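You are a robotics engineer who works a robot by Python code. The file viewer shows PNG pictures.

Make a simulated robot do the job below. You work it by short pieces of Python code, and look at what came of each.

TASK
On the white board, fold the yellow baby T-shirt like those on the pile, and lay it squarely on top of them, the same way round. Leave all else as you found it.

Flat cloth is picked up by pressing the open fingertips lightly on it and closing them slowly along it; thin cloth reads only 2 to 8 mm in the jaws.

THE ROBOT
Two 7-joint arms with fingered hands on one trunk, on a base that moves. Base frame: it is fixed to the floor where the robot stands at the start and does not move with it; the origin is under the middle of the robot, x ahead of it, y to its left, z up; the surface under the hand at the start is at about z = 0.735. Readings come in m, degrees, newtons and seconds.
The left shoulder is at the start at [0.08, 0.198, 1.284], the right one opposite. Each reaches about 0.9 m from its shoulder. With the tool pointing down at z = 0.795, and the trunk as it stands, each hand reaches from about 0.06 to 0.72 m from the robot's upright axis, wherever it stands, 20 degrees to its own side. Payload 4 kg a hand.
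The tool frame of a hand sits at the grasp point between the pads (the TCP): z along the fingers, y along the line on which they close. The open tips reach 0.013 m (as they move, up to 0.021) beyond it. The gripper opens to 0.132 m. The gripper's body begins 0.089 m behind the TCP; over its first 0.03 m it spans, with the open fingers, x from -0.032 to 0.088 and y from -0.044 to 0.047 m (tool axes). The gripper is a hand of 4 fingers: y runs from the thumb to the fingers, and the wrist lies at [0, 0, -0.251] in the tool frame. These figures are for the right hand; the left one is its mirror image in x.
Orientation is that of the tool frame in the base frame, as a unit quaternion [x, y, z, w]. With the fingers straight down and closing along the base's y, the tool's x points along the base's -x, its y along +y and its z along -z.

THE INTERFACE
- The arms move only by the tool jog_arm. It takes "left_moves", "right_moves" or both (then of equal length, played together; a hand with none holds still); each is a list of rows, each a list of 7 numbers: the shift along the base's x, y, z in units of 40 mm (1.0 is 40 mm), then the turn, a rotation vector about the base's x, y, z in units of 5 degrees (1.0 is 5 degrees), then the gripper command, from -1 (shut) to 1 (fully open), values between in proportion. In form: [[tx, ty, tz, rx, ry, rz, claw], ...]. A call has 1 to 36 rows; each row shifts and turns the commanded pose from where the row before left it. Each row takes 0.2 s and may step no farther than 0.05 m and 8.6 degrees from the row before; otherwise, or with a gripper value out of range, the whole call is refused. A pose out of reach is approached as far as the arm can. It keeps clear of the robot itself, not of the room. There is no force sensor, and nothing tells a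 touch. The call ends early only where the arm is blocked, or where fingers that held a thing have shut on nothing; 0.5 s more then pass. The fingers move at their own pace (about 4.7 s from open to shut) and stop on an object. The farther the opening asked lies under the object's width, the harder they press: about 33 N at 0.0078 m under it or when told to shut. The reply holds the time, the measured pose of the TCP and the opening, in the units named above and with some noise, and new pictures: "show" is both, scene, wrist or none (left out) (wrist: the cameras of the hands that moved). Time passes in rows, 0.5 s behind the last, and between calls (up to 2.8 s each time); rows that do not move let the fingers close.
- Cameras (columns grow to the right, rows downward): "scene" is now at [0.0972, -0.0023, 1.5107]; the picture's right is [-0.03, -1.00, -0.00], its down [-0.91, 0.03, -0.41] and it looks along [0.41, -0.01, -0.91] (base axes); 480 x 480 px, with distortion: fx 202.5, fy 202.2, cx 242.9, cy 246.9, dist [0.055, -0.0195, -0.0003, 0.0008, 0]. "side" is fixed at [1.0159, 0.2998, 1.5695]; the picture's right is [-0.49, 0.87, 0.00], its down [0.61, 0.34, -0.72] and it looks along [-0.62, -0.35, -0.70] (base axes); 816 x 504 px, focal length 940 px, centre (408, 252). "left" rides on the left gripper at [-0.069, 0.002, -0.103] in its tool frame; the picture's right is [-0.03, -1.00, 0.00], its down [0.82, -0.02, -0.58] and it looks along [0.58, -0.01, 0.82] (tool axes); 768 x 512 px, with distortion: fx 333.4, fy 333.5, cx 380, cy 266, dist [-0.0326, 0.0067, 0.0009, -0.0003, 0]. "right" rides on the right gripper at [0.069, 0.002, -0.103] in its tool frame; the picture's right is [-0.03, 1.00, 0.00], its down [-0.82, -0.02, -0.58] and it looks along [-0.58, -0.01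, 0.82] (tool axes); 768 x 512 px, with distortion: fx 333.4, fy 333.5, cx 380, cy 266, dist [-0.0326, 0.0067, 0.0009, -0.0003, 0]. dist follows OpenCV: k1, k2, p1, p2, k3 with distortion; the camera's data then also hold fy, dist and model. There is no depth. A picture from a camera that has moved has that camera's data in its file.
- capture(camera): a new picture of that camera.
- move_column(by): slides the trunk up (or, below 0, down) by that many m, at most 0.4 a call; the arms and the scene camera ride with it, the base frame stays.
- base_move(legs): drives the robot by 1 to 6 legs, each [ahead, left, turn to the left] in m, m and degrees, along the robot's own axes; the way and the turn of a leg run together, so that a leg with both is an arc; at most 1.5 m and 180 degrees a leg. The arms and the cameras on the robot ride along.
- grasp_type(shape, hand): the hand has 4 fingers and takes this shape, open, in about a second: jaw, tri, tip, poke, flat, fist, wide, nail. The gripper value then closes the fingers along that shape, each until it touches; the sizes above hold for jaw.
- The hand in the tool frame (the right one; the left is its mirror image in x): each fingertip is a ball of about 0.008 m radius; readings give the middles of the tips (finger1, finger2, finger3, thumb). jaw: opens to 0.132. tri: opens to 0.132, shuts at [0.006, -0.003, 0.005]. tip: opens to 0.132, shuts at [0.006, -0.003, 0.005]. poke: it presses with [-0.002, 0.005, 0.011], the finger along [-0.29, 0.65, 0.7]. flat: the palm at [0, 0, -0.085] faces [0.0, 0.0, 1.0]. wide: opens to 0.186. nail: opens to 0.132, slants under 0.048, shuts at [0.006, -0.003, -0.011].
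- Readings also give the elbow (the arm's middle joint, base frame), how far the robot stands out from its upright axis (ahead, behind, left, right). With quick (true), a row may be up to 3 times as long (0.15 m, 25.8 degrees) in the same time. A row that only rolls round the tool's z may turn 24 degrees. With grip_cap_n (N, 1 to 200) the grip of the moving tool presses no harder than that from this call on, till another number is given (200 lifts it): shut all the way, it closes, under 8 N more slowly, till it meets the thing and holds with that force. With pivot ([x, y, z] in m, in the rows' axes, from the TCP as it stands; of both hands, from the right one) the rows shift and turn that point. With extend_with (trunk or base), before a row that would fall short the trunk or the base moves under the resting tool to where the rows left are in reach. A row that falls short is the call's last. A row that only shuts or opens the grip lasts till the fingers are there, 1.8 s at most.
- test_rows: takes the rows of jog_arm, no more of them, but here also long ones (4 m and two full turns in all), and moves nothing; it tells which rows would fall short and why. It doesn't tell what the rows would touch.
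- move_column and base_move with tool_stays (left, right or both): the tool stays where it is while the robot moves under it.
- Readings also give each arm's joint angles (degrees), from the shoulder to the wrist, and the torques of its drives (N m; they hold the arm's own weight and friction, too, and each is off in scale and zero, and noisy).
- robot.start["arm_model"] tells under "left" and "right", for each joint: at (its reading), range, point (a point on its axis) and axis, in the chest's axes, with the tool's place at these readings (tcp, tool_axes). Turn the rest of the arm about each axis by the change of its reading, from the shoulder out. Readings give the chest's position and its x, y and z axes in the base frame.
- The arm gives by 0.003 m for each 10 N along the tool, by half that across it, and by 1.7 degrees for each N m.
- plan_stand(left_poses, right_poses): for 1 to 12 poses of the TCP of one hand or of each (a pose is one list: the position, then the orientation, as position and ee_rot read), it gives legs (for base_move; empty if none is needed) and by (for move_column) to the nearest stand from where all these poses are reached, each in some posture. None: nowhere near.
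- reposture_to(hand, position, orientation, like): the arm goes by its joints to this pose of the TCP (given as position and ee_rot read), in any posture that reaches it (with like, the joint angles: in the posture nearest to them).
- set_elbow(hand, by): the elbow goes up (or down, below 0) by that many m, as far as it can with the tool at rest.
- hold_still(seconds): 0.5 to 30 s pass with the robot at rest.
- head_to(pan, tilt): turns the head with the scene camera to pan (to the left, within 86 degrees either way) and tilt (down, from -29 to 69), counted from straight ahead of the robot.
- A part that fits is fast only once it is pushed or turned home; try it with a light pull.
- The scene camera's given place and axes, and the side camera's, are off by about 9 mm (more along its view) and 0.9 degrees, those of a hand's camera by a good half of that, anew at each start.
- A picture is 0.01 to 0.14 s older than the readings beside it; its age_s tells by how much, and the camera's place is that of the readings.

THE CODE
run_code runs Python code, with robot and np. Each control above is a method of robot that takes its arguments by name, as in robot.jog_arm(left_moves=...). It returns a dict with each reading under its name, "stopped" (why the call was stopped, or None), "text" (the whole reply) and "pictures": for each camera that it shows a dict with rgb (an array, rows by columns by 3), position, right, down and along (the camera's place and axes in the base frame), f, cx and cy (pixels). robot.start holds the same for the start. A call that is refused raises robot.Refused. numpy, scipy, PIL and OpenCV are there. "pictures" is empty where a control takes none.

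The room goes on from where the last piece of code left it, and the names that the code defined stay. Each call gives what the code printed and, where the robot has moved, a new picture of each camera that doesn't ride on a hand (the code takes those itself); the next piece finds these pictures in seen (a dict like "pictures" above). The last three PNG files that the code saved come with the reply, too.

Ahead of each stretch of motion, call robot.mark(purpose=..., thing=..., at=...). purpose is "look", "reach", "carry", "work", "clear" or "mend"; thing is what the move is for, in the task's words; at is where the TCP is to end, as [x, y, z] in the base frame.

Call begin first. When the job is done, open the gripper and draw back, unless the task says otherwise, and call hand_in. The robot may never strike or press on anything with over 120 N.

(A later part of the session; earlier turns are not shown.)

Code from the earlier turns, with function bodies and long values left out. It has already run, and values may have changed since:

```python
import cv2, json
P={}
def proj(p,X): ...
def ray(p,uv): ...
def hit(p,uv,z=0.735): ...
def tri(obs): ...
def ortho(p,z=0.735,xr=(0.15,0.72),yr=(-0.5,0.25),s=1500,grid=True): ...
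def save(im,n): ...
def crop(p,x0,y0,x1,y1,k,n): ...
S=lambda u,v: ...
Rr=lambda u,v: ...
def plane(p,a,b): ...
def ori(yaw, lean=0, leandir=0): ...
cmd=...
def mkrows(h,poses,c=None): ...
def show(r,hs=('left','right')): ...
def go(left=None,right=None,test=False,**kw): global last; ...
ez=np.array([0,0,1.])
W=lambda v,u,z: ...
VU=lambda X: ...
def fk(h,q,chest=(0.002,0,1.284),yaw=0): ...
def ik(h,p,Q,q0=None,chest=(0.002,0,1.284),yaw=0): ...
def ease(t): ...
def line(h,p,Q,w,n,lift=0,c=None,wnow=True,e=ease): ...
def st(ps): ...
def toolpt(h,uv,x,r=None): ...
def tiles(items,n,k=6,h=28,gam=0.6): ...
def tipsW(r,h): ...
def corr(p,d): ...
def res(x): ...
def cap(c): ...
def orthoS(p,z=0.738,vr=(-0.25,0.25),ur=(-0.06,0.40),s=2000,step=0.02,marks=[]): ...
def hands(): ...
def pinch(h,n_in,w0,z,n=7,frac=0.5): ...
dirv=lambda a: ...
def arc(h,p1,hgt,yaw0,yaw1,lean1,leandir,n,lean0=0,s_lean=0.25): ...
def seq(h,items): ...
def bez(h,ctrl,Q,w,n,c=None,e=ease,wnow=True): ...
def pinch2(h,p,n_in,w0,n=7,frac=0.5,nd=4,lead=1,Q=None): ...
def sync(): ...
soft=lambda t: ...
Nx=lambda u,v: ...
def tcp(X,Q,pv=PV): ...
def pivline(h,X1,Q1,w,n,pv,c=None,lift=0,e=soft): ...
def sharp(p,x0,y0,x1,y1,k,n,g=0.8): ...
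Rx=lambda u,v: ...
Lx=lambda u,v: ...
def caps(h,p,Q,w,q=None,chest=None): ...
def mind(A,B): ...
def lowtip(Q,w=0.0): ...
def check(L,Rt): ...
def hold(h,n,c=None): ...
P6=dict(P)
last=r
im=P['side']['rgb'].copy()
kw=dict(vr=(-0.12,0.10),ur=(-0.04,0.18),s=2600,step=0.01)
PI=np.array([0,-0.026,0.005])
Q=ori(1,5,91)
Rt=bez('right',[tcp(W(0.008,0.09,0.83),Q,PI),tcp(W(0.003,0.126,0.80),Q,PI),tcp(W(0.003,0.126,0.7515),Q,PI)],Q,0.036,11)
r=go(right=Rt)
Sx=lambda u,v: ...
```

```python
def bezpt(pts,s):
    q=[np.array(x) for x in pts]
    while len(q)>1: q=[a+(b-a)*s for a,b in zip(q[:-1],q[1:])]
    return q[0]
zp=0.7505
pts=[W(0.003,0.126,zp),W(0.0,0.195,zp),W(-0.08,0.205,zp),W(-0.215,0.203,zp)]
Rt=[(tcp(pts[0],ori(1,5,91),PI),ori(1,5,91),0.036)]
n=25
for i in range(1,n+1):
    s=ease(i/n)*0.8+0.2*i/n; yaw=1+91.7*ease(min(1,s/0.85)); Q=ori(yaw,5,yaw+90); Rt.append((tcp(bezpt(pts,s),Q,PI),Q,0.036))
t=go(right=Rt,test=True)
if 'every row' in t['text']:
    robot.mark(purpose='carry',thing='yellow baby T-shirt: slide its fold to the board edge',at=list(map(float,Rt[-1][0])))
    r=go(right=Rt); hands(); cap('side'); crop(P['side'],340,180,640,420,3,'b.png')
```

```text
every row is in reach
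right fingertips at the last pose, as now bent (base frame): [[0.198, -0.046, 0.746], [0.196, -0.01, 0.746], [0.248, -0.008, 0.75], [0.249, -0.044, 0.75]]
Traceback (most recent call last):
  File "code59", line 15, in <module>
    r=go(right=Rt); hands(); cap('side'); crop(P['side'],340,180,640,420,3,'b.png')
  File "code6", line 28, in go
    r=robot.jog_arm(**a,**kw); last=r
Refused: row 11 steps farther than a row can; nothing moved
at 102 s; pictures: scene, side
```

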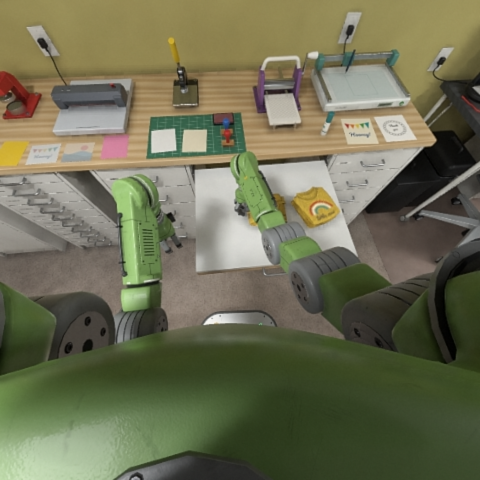

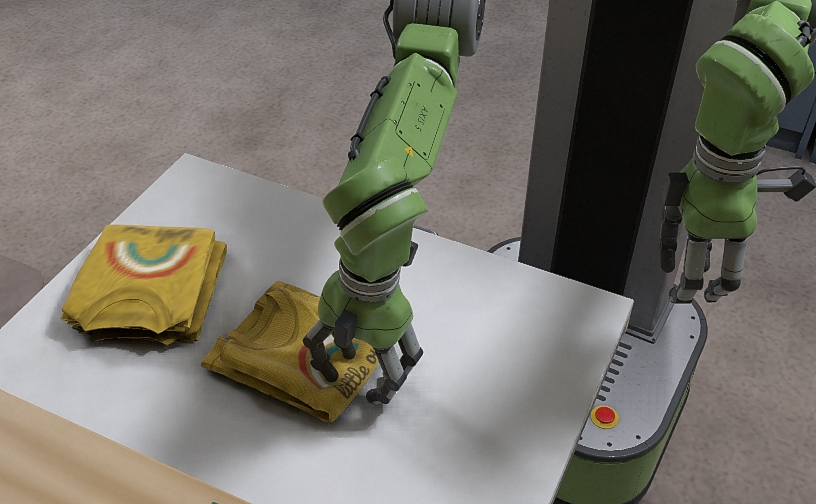

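```python
Rt=[(tcp(pts[0],ori(1,5,91),PI),ori(1,5,91),0.036)]
n=30
for i in range(1,n+1):
    s=ease(i/n)*0.6+0.4*i/n; yaw=1+91.7*soft(min(1,s/0.92)); Q=ori(yaw,5,yaw+90); Rt.append((tcp(bezpt(pts,s),Q,PI),Q,0.036))
robot.mark(purpose='carry',thing='yellow baby T-shirt: slide its fold to the board edge',at=list(map(float,Rt[-1][0])))
r=go(right=Rt); hands(); cap('side'); crop(P['side'],340,180,640,420,3,'b.png')
```

```text
t 108.6 stopped None
right [ 0.2235 -0.0268  0.7547] err mm [ 1.9 -0.2  1.5] rot [ 0.1 -0.1 -0.3] w 0.0354
  tips [[0.0182, 0.0258, 0.0049], [-0.0181, 0.0264, 0.0052], [-0.0181, -0.0259, 0.005], [0.0193, -0.0259, 0.0053]] z [0.7475 0.7472 0.7521 0.7517]
  q [-34.1, -17.6, 21.5, 102.5, 132.1, 127.4, -14.1] tau [-1.29, 4.0, 7.71, 5.5, -0.07, 0.49, 0.12]
at 109 s; pictures: scene, side, h.png, b.png
```

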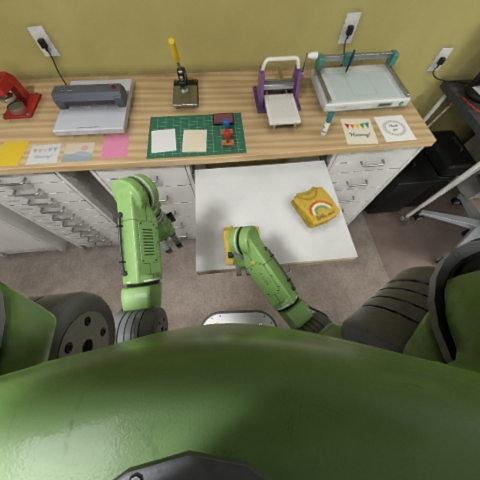

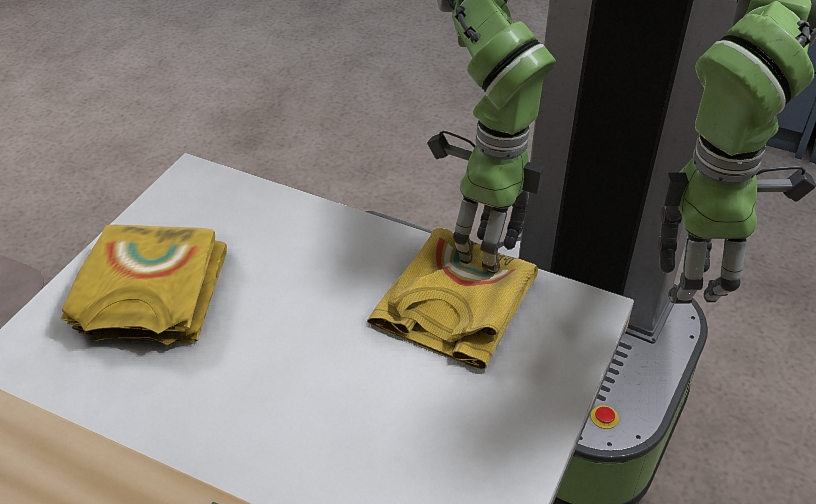

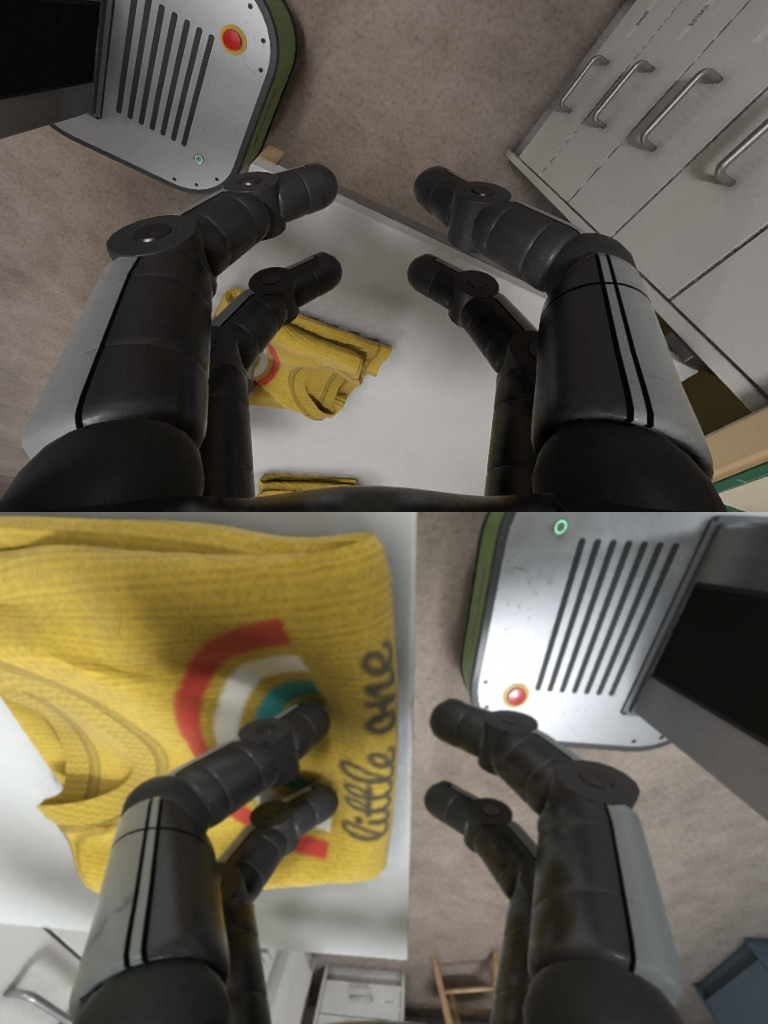

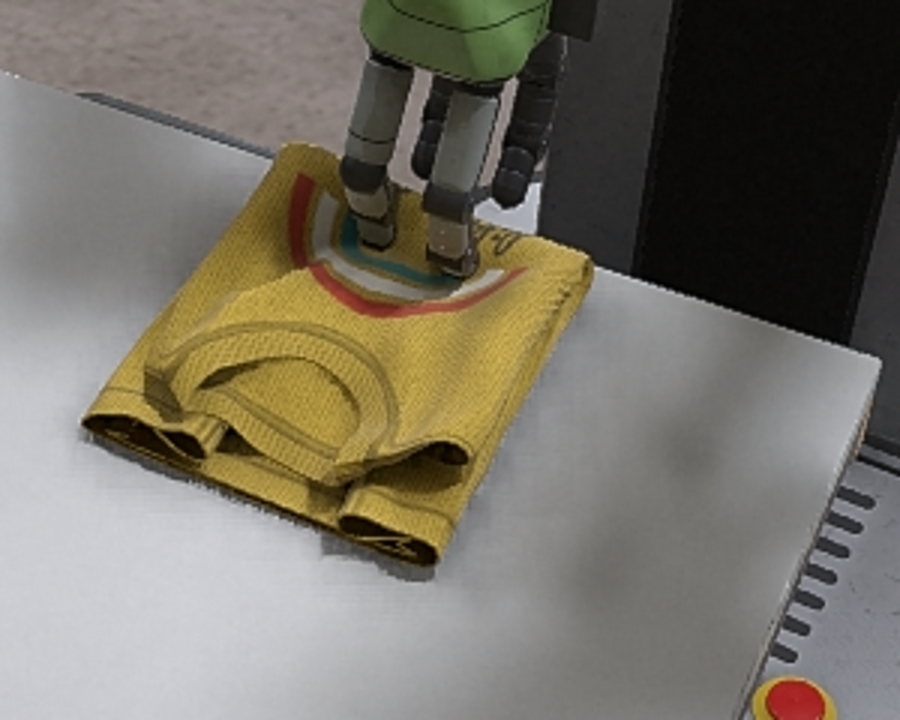

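```python
print('edge',[VU(hit(P['right'],uv,0.735)) for uv in [(416.5,5),(411.5,220),(406.5,440)]])
print('apex',[VU(hit(P['right'],uv,0.747)) for uv in [(391,70),(398,220),(390,340)]],'sides',VU(hit(P['right'],(365,22),0.75)),VU(hit(P['right'],(370,369),0.75)))
print('tips',[VU(x) for x in tipsW(last,'right')])
cap('scene')
a=ortho(P['side'],z=0.769,xr=(0.35,0.62),yr=(-0.49,-0.22),s=2400); b=ortho(P['scene'],z=0.769,xr=(0.35,0.62),yr=(-0.49,-0.22),s=2400); save(np.hstack([a,b]),'a.png')
save(np.hstack([orthoS(P['side'],z=z,vr=(-0.28,-0.05),ur=(0.1,0.31),s=2800,step=0.01) for z in (0.738,0.76)]),'b.png')
```

```text
edge [array([-0.2501,  0.1262]), array([-0.2499,  0.1969]), array([-0.2501,  0.3763])]
apex [array([-0.2431,  0.1418]), array([-0.245 ,  0.1906]), array([-0.2409,  0.2562])] sides [-0.2366  0.1301] [-0.2304  0.2757]
tips [array([-0.2651,  0.1855]), array([-0.2649,  0.2218]), array([-0.2128,  0.2207]), array([-0.2136,  0.1833])]
at 109 s; pictures: a.png, b.png
```

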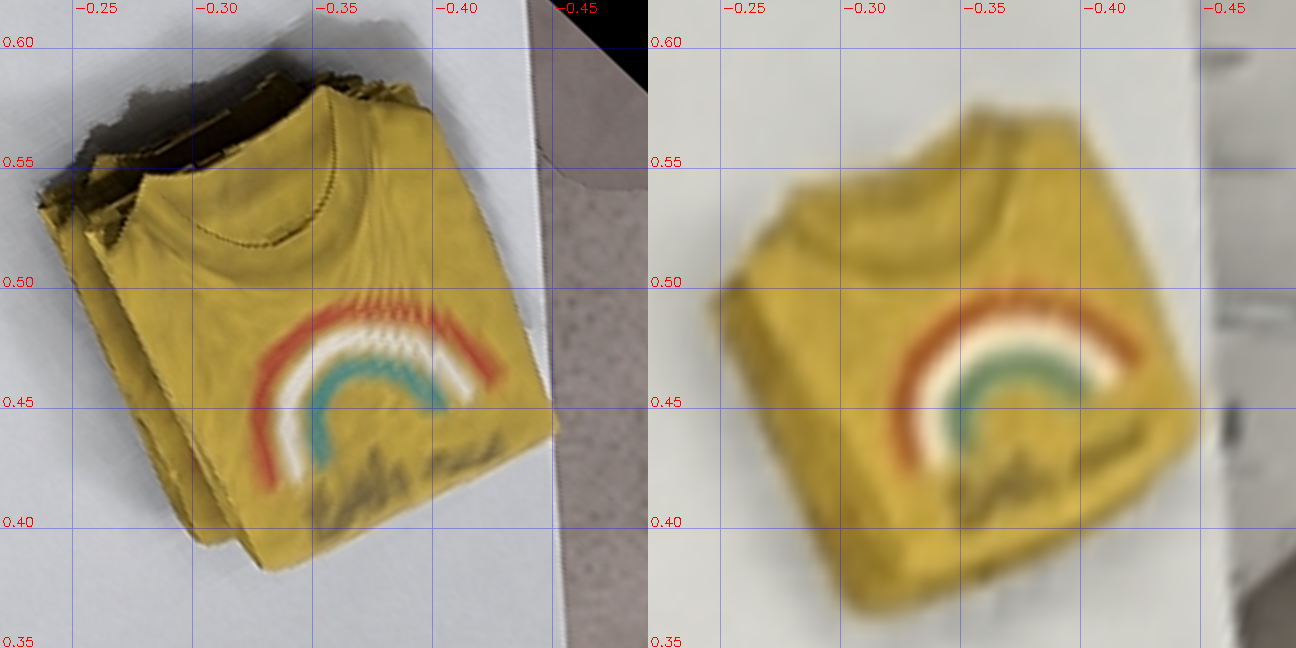

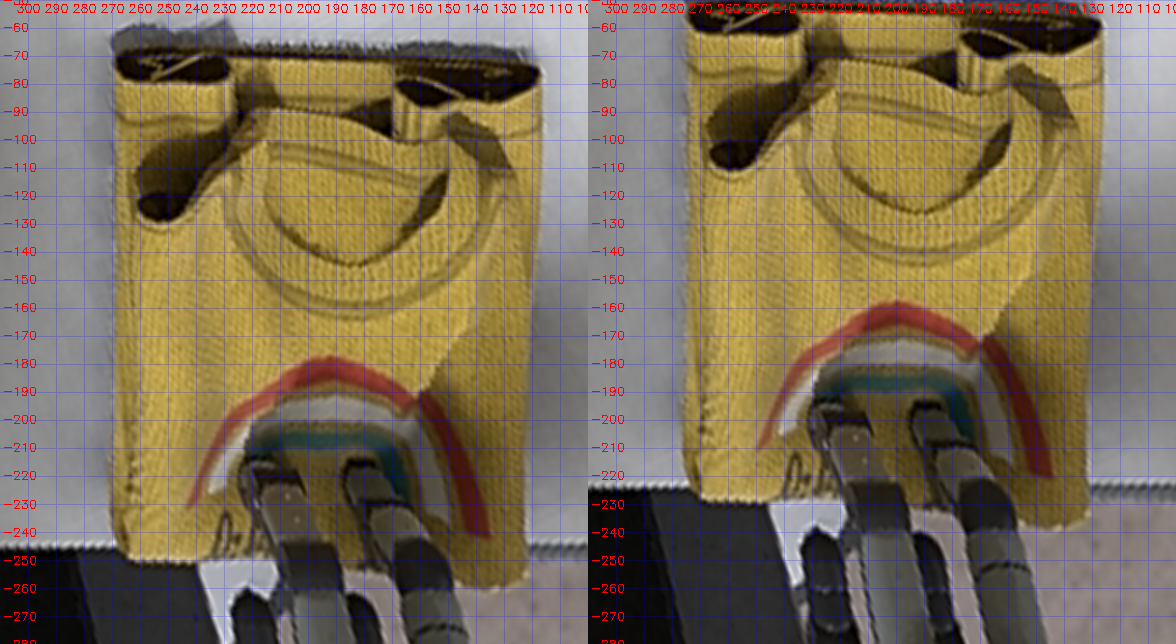

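```python
Qa=ori(92.7,5,182.7); Qb=ori(92.7,33,182.7); Xe=W(-0.2445,0.203,zp)
Rt=pivline('right',Xe,Qa,0.036,5,PI,e=ease)
Rt+=pivline('right',Xe+ez*0.0005,Qb,0.036,7,PI,c=st(Rt),e=soft)
t=go(right=Rt,test=True)
if 'every row' in t['text']:
    robot.mark(purpose='reach',thing='yellow baby T-shirt: fingers under the overhanging fold',at=list(map(float,Rt[-1][0])))
    r=go(right=Rt); save(cap('right')['rgb'],'h.png'); print([(VU(x),round(x[2],4)) for x in tipsW(last,'right')])
```

```text
every row is in reach
right fingertips at the last pose, as now bent (base frame): [[0.176, -0.049, 0.722], [0.175, -0.013, 0.722], [0.218, -0.011, 0.751], [0.22, -0.048, 0.751]]
t 111.4 stopped None
right [ 0.1929 -0.0288  0.7437] err mm [-1.  -0.4  2.7] rot [ 0.2 -0.1 -0.1] w 0.0241
  tips [[0.0181, 0.0175, 0.0048], [-0.0175, 0.016, 0.0042], [-0.0188, -0.0145, 0.0027], [0.0178, -0.019, 0.0033]] z [0.7301 0.7315 0.7494 0.7513]
  q [-57.3, -31.2, 9.7, 116.1, 126.1, 90.0, 30.8] tau [-0.38, 0.25, 5.39, 5.44, -0.44, -0.61, 0.07]
[(array([-0.2824,  0.1852]), np.float64(0.7301)), (array([-0.2809,  0.2208]), np.float64(0.7315)), (array([-0.2561,  0.2216]), np.float64(0.7494)), (array([-0.2527,  0.1849]), np.float64(0.7513))]
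at 111 s; pictures: scene, side, h.png
```

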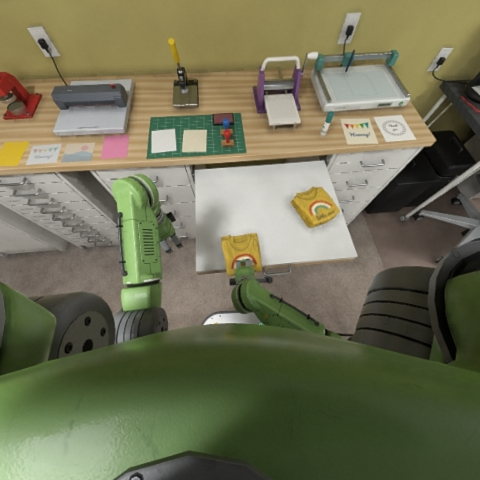

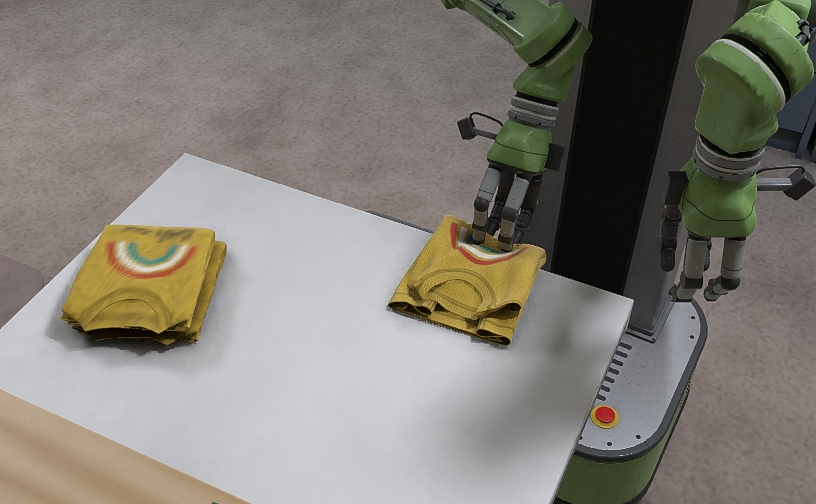

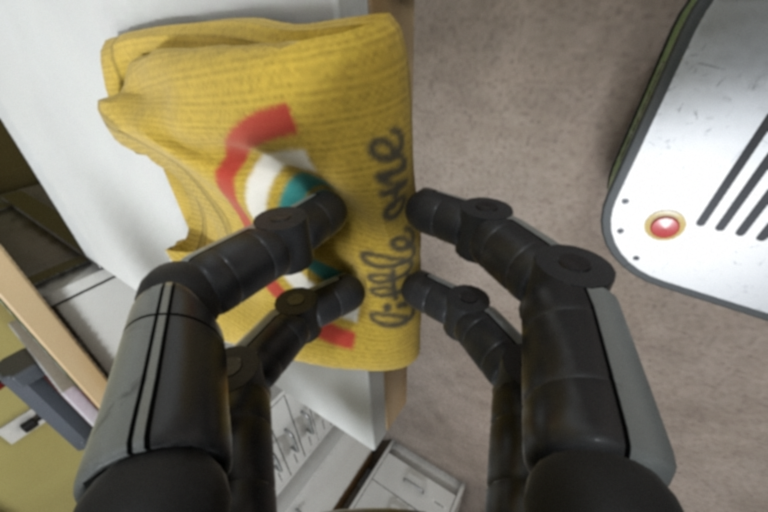

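```python
cap('left');cap('side');cap('scene'); save(P['left']['rgb'],'a.png'); sharp(P['right'],280,0,500,400,3,'b.png',g=0.9); sharp(P['side'],420,190,570,290,7,'c.png',g=0.9)
```

```text
at 111 s; pictures: a.png, b.png, c.png
```

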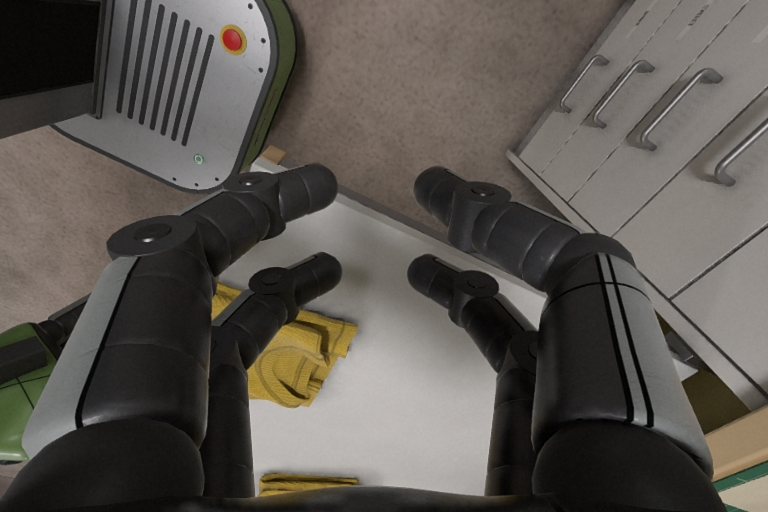

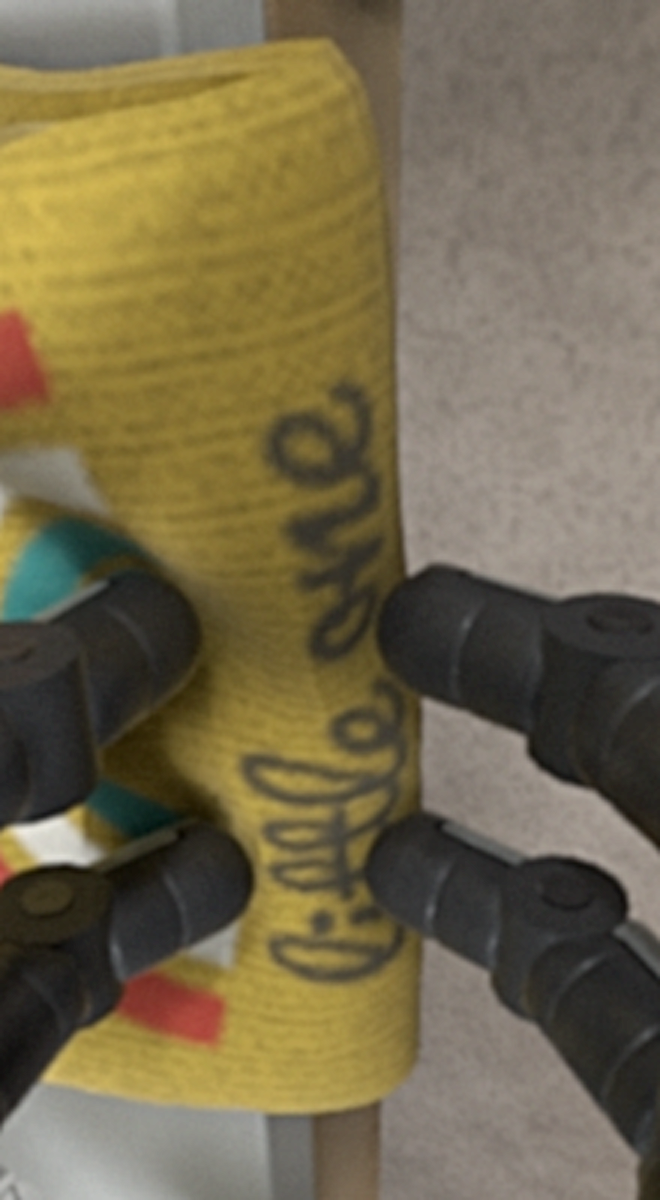

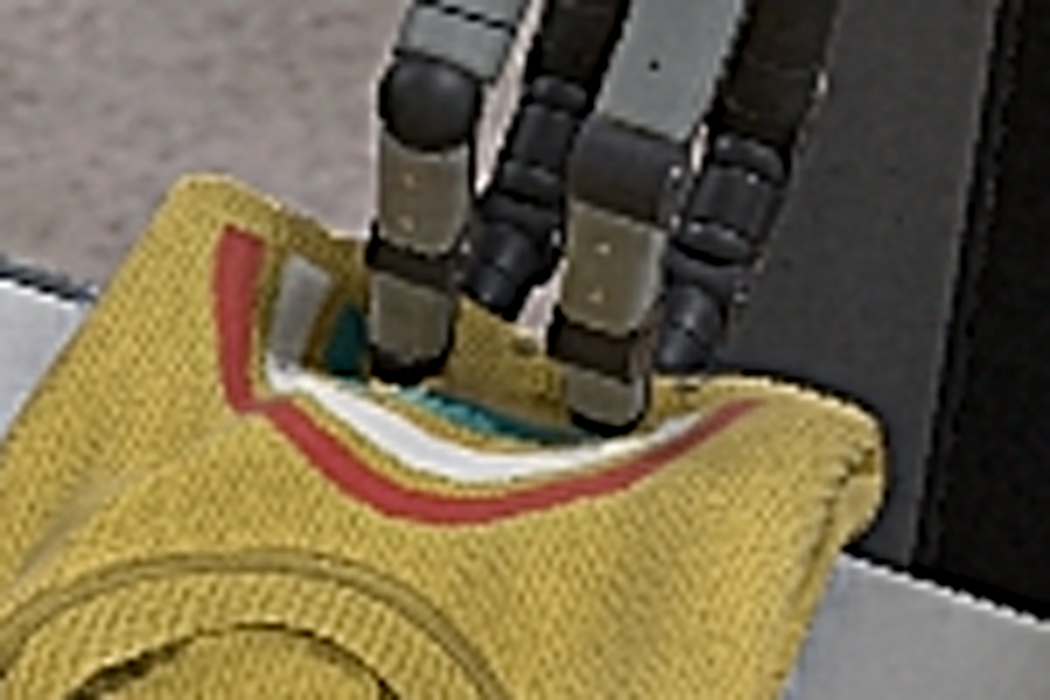

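```python
def lowpath(keys,yaw,u):
    out=[]
    for (a,b) in zip(keys[:-1],keys[1:]):
        for i in range(1,b[4]+1):
            v,z,w,l=[a[k]+(b[k]-a[k])*i/b[4] for k in range(4)]
            Q=ori(yaw,l,yaw+90); out.append((tcp(W(v,u,z),Q,np.array([0,max(w,0.008)/2+0.008,0.005])),Q,w))
    return out
lo=cmd['right']['p']+cmd['right']['R'].apply([0,0.026,0.005]); print(VU(lo),lo[2])
K=[(VU(lo)[0],lo[2],0.036,33,0),(-0.301,0.724,0.046,36,3),(-0.299,0.712,0.054,45,4),(-0.269,0.712,0.054,48,5)]
Rt=lowpath(K,92.7,0.2025)
t=go(right=Rt,test=True)
if 'every row' in t['text']:
    robot.mark(purpose='reach',thing='yellow baby T-shirt: fingers under the overhanging fold',at=list(map(float,Rt[-1][0])))
    r=go(right=Rt); save(cap('right')['rgb'],'h.png'); print([(VU(x),round(x[2],4)) for x in tipsW(last,'right')]); cap('side'); sharp(P['side'],380,170,600,360,5,'c.png',g=0.9)
```

```text
[-0.2881  0.2037] 0.7226787701792184
every row is in reach
right fingertips at the last pose, as now bent (base frame): [[0.207, -0.048, 0.725], [0.205, -0.012, 0.725], [0.225, -0.011, 0.749], [0.231, -0.047, 0.752]]
t 114.3 stopped None
right [ 0.2137 -0.0291  0.741 ] err mm [ 0.  -0.7 -0.4] rot [0.2 0.1 0. ] w 0.0534
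  tips [[0.0189, 0.0338, 0.0054], [-0.0182, 0.0338, 0.0048], [-0.0174, -0.034, 0.0048], [0.0174, -0.035, 0.0057]] z [0.7122 0.7128 0.7631 0.7631]
  q [-64.9, -30.8, 5.1, 111.5, 112.0, 78.7, 51.6] tau [-0.32, -0.07, 6.08, 7.37, -0.71, -0.61, 0.02]
[(array([-0.2683,  0.1829]), np.float64(0.7122)), (array([-0.2682,  0.22  ]), np.float64(0.7128)), (array([-0.2227,  0.2184]), np.float64(0.7631)), (array([-0.2219,  0.1836]), np.float64(0.7631))]
at 114 s; pictures: scene, side, h.png, c.png
```

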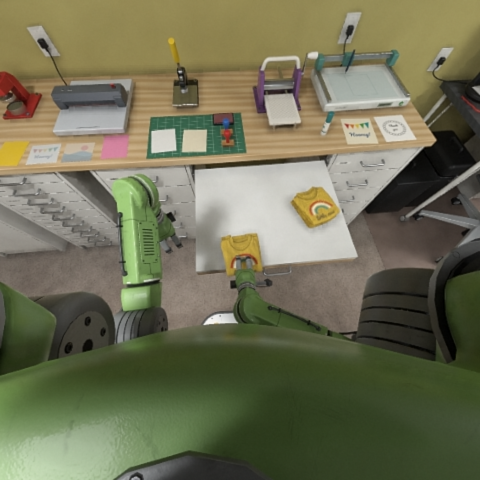

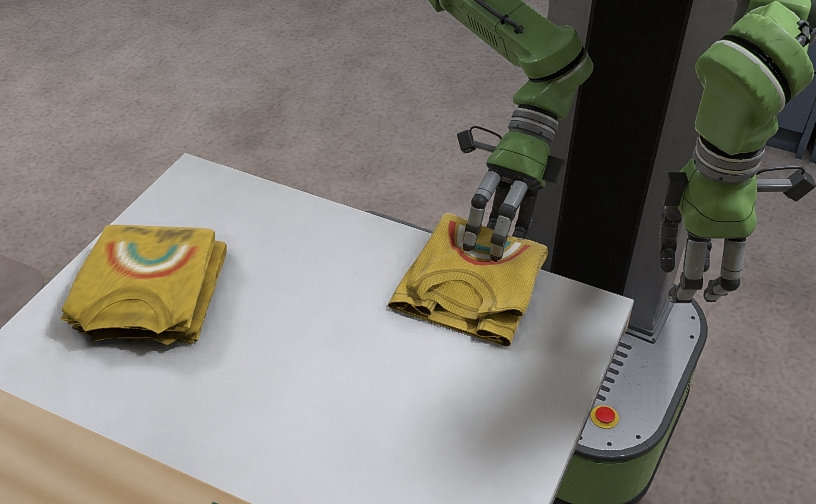

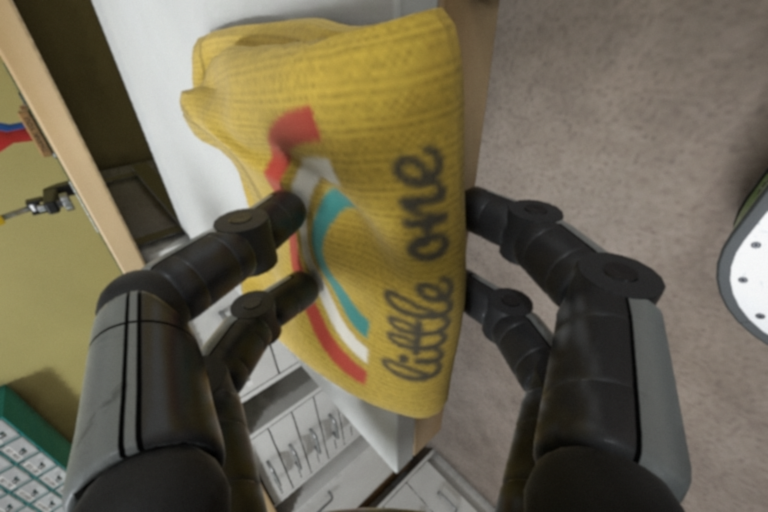

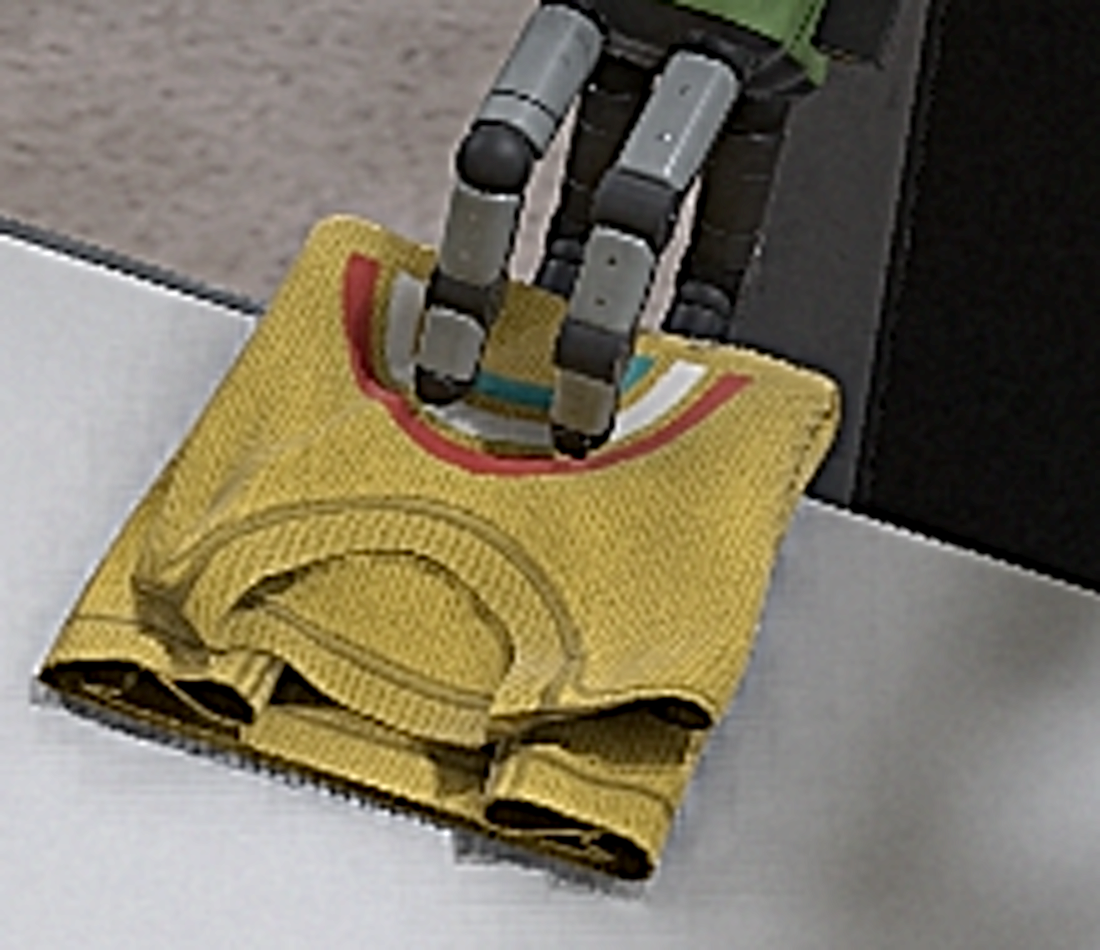

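```python
K=[(-0.269,0.712,0.054,48,0),(-0.265,0.728,0.049,48,2),(-0.265,0.739,0.034,48,3),(-0.265,0.741,0.0,48,7),(-0.265,0.741,0.0,48,1)]
Rt=lowpath(K,92.7,0.2025)
t=go(right=Rt,test=True)
if 'every row' in t['text']:
    robot.mark(purpose='work',thing='yellow baby T-shirt: grip its fold',at=list(map(float,Rt[-1][0])))
    r=go(right=Rt,grip_cap_n=15); save(cap('right')['rgb'],'h.png'); print([(VU(x),round(x[2],4)) for x in tipsW(last,'right')]); cap('side'); sharp(P['side'],380,170,600,360,5,'c.png',g=0.9)
```

```text
every row is in reach
right fingertips at the last pose, as now bent (base frame): [[0.185, -0.049, 0.724], [0.183, -0.013, 0.724], [0.228, -0.011, 0.775], [0.231, -0.047, 0.775]]
t 117.9 stopped None
right [ 0.2026 -0.0303  0.7527] err mm [ 0.3 -1.5 -0.6] rot [0.3 0.  0.1] w 0.0105
  tips [[0.0176, 0.0081, 0.0031], [-0.018, 0.01, 0.0037], [-0.0176, -0.0114, 0.0043], [0.0178, -0.0109, 0.0044]] z [0.7445 0.7429 0.7584 0.7578]
  q [-68.2, -32.7, 6.0, 113.9, 110.2, 82.9, 51.4] tau [-1.02, -2.14, 5.49, 7.26, -0.59, -0.4, 0.1]
[(array([-0.2639,  0.1834]), np.float64(0.7445)), (array([-0.2642,  0.2191]), np.float64(0.7429)), (array([-0.2494,  0.2184]), np.float64(0.7584)), (array([-0.2502,  0.183 ]), np.float64(0.7578))]
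at 118 s; pictures: scene, side, h.png, c.png
```

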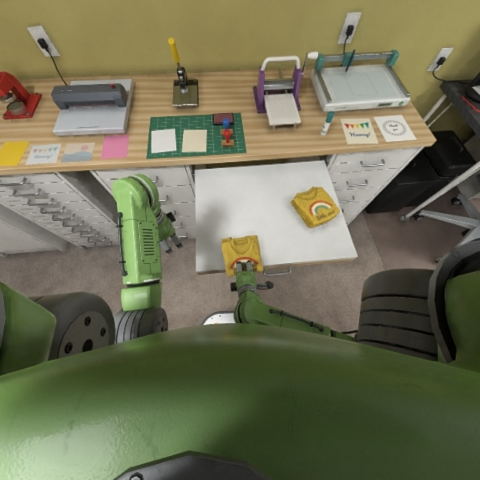

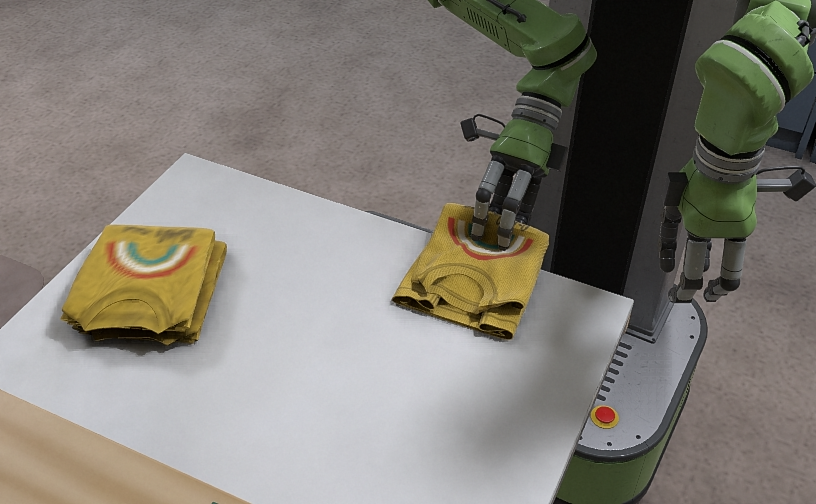

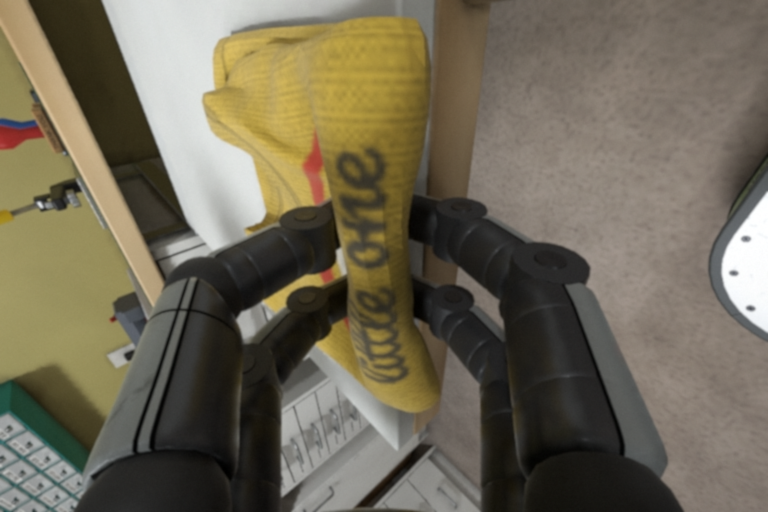

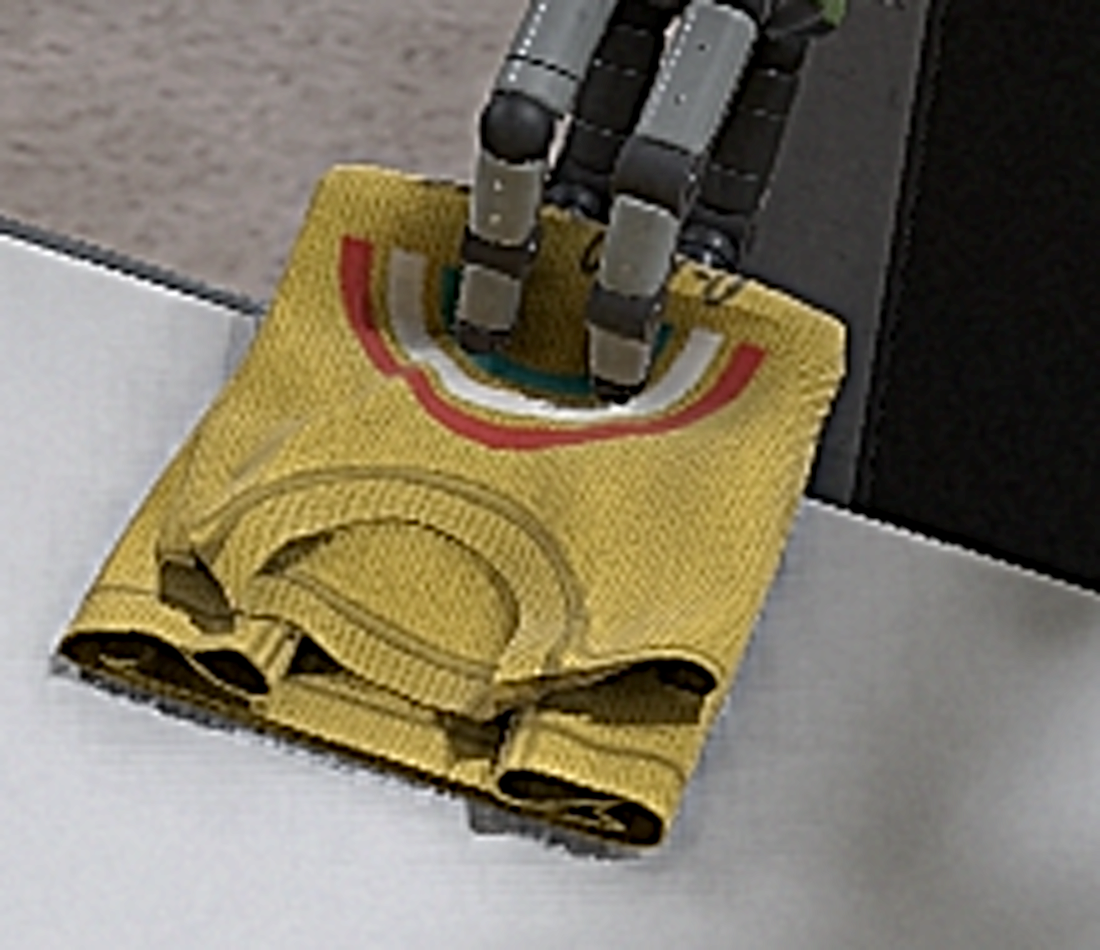

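```python
print('hem',VU(hit(P['side'],(391.5,299.5),0.738)),VU(hit(P['side'],(512.5,338.5),0.738)))
PC=np.array([0.485,-0.349,0]); PA=25.3; es=dirv(PA); et=dirv(PA+90); PW=lambda s,t,z:PC+s*es+t*et+z*ez
ST=lambda X:np.array([(np.array(X)-PC)[:2]@es[:2],(np.array(X)-PC)[:2]@et[:2]])
PG=np.array([0,0,0.004]); X0=cmd['right']['p']+cmd['right']['R'].apply(PG)
def carry(lean_end,n=32):
    pts=[X0,X0+np.array([0.01,0,0.14]),X0+np.array([0.08,0,0.22]),np.array([0.40,-0.20,0.945]),PW(0.01,0.0,0.93)]; out=[]
    for i in range(1,n+1):
        s=0.5*ease(i/n)+0.5*i/n; yaw=92.7+(PA+91.7-92.7)*ease(np.clip((s-0.3)/0.7,0,1)); Q=ori(yaw,48+(lean_end-48)*ease(s),yaw+90)
        out.append((tcp(bezpt(pts,s),Q,PG),Q,0))
    return out
for le in [40,34,28,22]:
    Rt=carry(le); t=robot.test_rows(right_moves=mkrows('right',Rt)); print(le,t['text'][:200])
    if 'every row' in t['text']: break
print([np.round(p,3) for p,_,_ in Rt[::4]])
```

```text
hem [-0.1178  0.1286] [-0.1244  0.2816]
40 right hand would fall short: row 26, 27, 28, 29, 31 (row 26: joint 5 at its end (1 is at the shoulder); short by 0.018 m and 1.0 degrees; another posture of the arm reaches the last pose; with extend_
34 every row is in reach
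right fingertips at the last pose, as now bent (base frame): [[0.497, -0.365, 0.926], [0.479, -0.334, 0.924], [0.495, -0.326, 0.935], [0.511, -0.358, 0.935]]
[array([ 0.203, -0.029,  0.763]), array([ 0.211, -0.03 ,  0.809]), array([ 0.23 , -0.036,  0.862]), array([ 0.265, -0.059,  0.908]), array([ 0.315, -0.106,  0.936]), array([ 0.373, -0.174,  0.946]), array([ 0.427, -0.248,  0.943]), array([ 0.47 , -0.312,  0.937])]
at 121 s; pictures: scene, side
```

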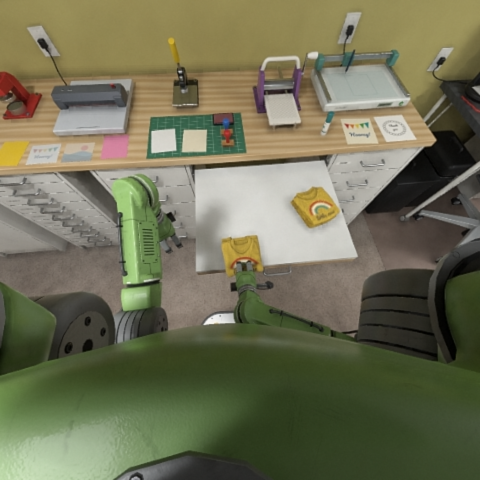

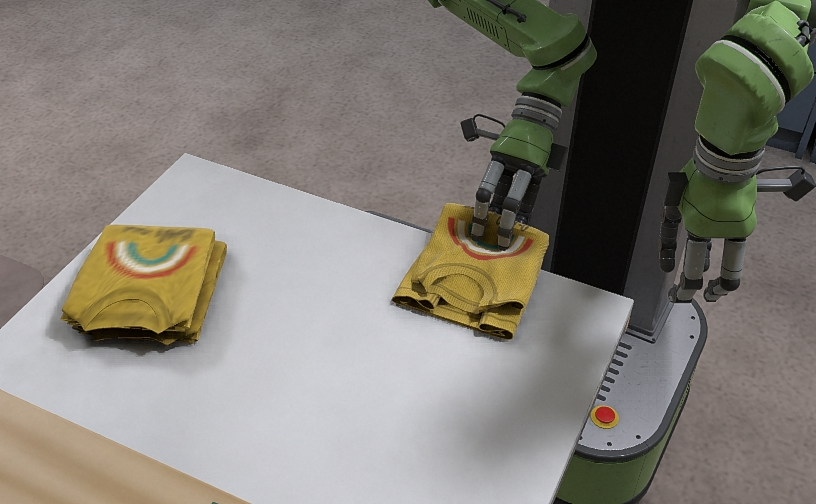

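```python
def carry(lean_end,n=30):
    pts=[X0,X0+np.array([0.015,0,0.13]),X0+np.array([0.11,0,0.22]),np.array([0.42,-0.20,0.945]),PW(0.012,0.0,0.928)]; out=[]
    for i in range(1,n+1):
        s=0.5*ease(i/n)+0.5*i/n; yaw=92.7+(PA+88.5-92.7)*ease(np.clip((s-0.3)/0.7,0,1)); Q=ori(yaw,48+(lean_end-48)*ease(s),yaw+90)
        out.append((tcp(bezpt(pts,s),Q,PG),Q,0))
    return out
Rt=carry(33)
robot.mark(purpose='carry',thing='yellow baby T-shirt: to the pile',at=list(map(float,Rt[-1][0])))
r=go(right=Rt); hands(); cap('side'); cap('scene'); sharp(P['side'],20,100,280,380,4,'c.png',g=0.9)
```

```text
t 128.2 stopped None
right [ 0.4951 -0.3457  0.9307] err mm [ 1.2 -0.9 -0.7] rot [ 0.1 -0.  -0. ] w 0.0102
  tips [[0.0176, 0.0081, 0.0031], [-0.018, 0.01, 0.0037], [-0.0177, -0.0096, 0.0039], [0.019, -0.0098, 0.0038]] z [0.9237 0.9222 0.9327 0.9328]
  q [26.3, 13.2, 30.7, 76.7, 164.2, 119.9, -82.4] tau [-0.3, 16.33, 13.51, 7.01, 0.32, 0.03, -0.01]
at 129 s; pictures: scene, side, h.png, c.png
```

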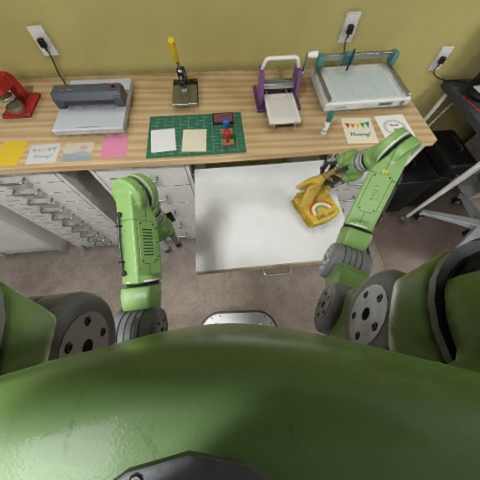

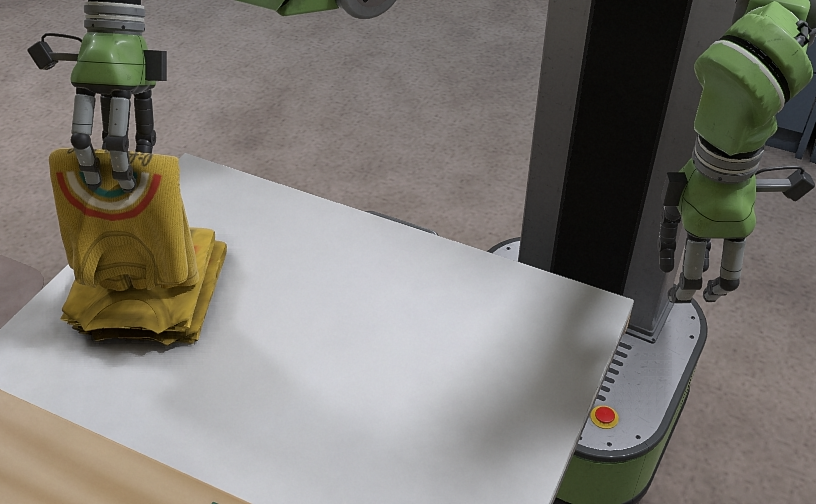

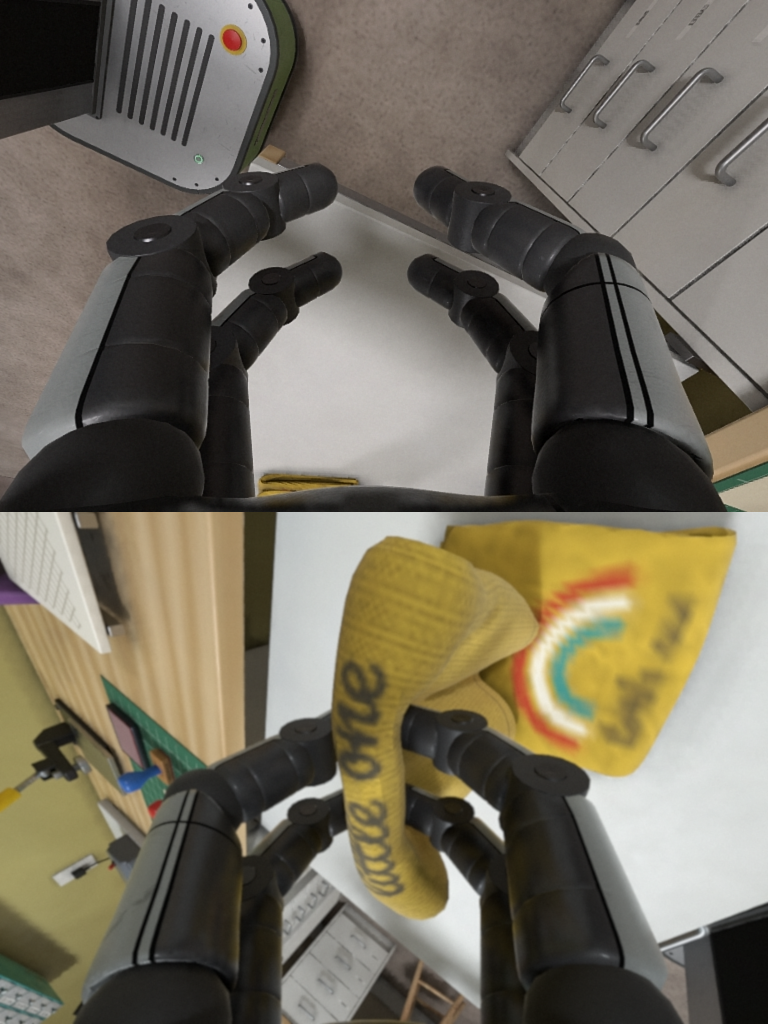

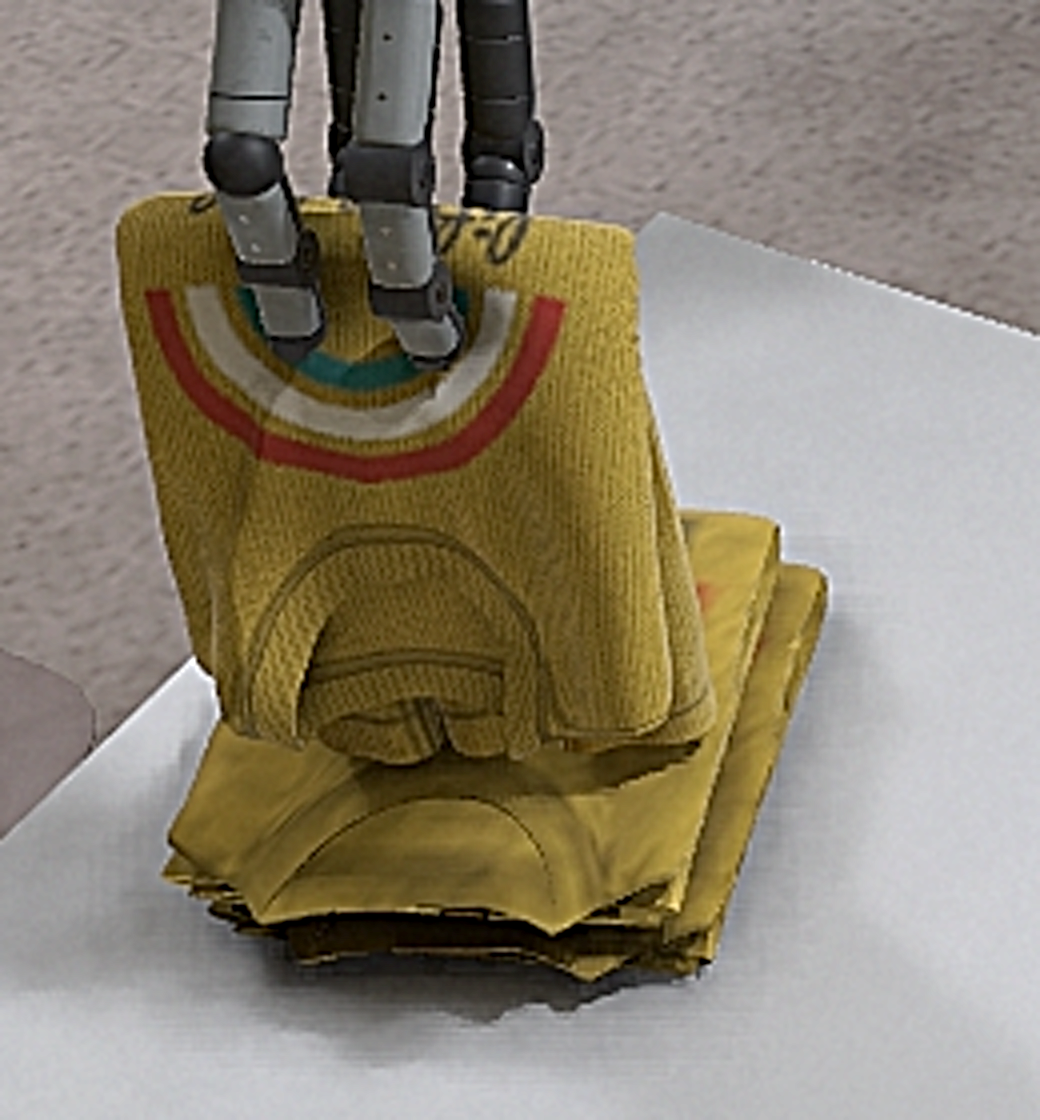

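```python
sharp(P['right'],380,10,620,330,4,'a.png',g=0.8); sharp(P['scene'],280,155,360,235,12,'b.png',g=0.9)
Sx=lambda u,v:(20+u/4-.38,100+v/4-.38)
for n,a,b in [('hemR',Sx(197,662),(538,113)),('wave',Sx(380,760),(458,170)),('wave2',Sx(560,745),(515,222)),('hemL',Sx(715,735),(470,285)),('foldR',Sx(122,205),(388,25)),('foldL',Sx(630,230),(428,405))]:
    X,e=tri([(P['side'],a),(P['right'],b)]); print(n,ST(X),round(X[2],4),e)
for n,uv in [('fR',(735,17)),('fL',(628,263)),('shR',(447,13))]: print(n,ST(hit(P['right'],uv,0.765)))
```

```text
hemR [ 0.0042 -0.0568] 0.8029 [array([23.5, -9.2]), array([-19.8, -48.4])]
wave [ 0.0417 -0.0055] 0.7991 [array([12.7, -5.6]), array([ -8.9, -20.4])]
wave2 [0.0044 0.0326] 0.7752 [array([12.9, -9. ]), array([-10.2, -21.9])]
hemL [0.0218 0.0836] 0.8017 [array([10.5, -9.2]), array([ -8. , -18.1])]
foldR [-0.0056 -0.0724] 0.9485 [array([-1.1, -0. ]), array([2.2, 5.7])]
foldL [-0.0162  0.0604] 0.939 [array([-0.4,  0.6]), array([0.6, 1.8])]
fR [-0.0827 -0.0755]
fL [-0.0847  0.0644]
shR [ 0.0645 -0.0834]
at 129 s; pictures: a.png, b.png
```

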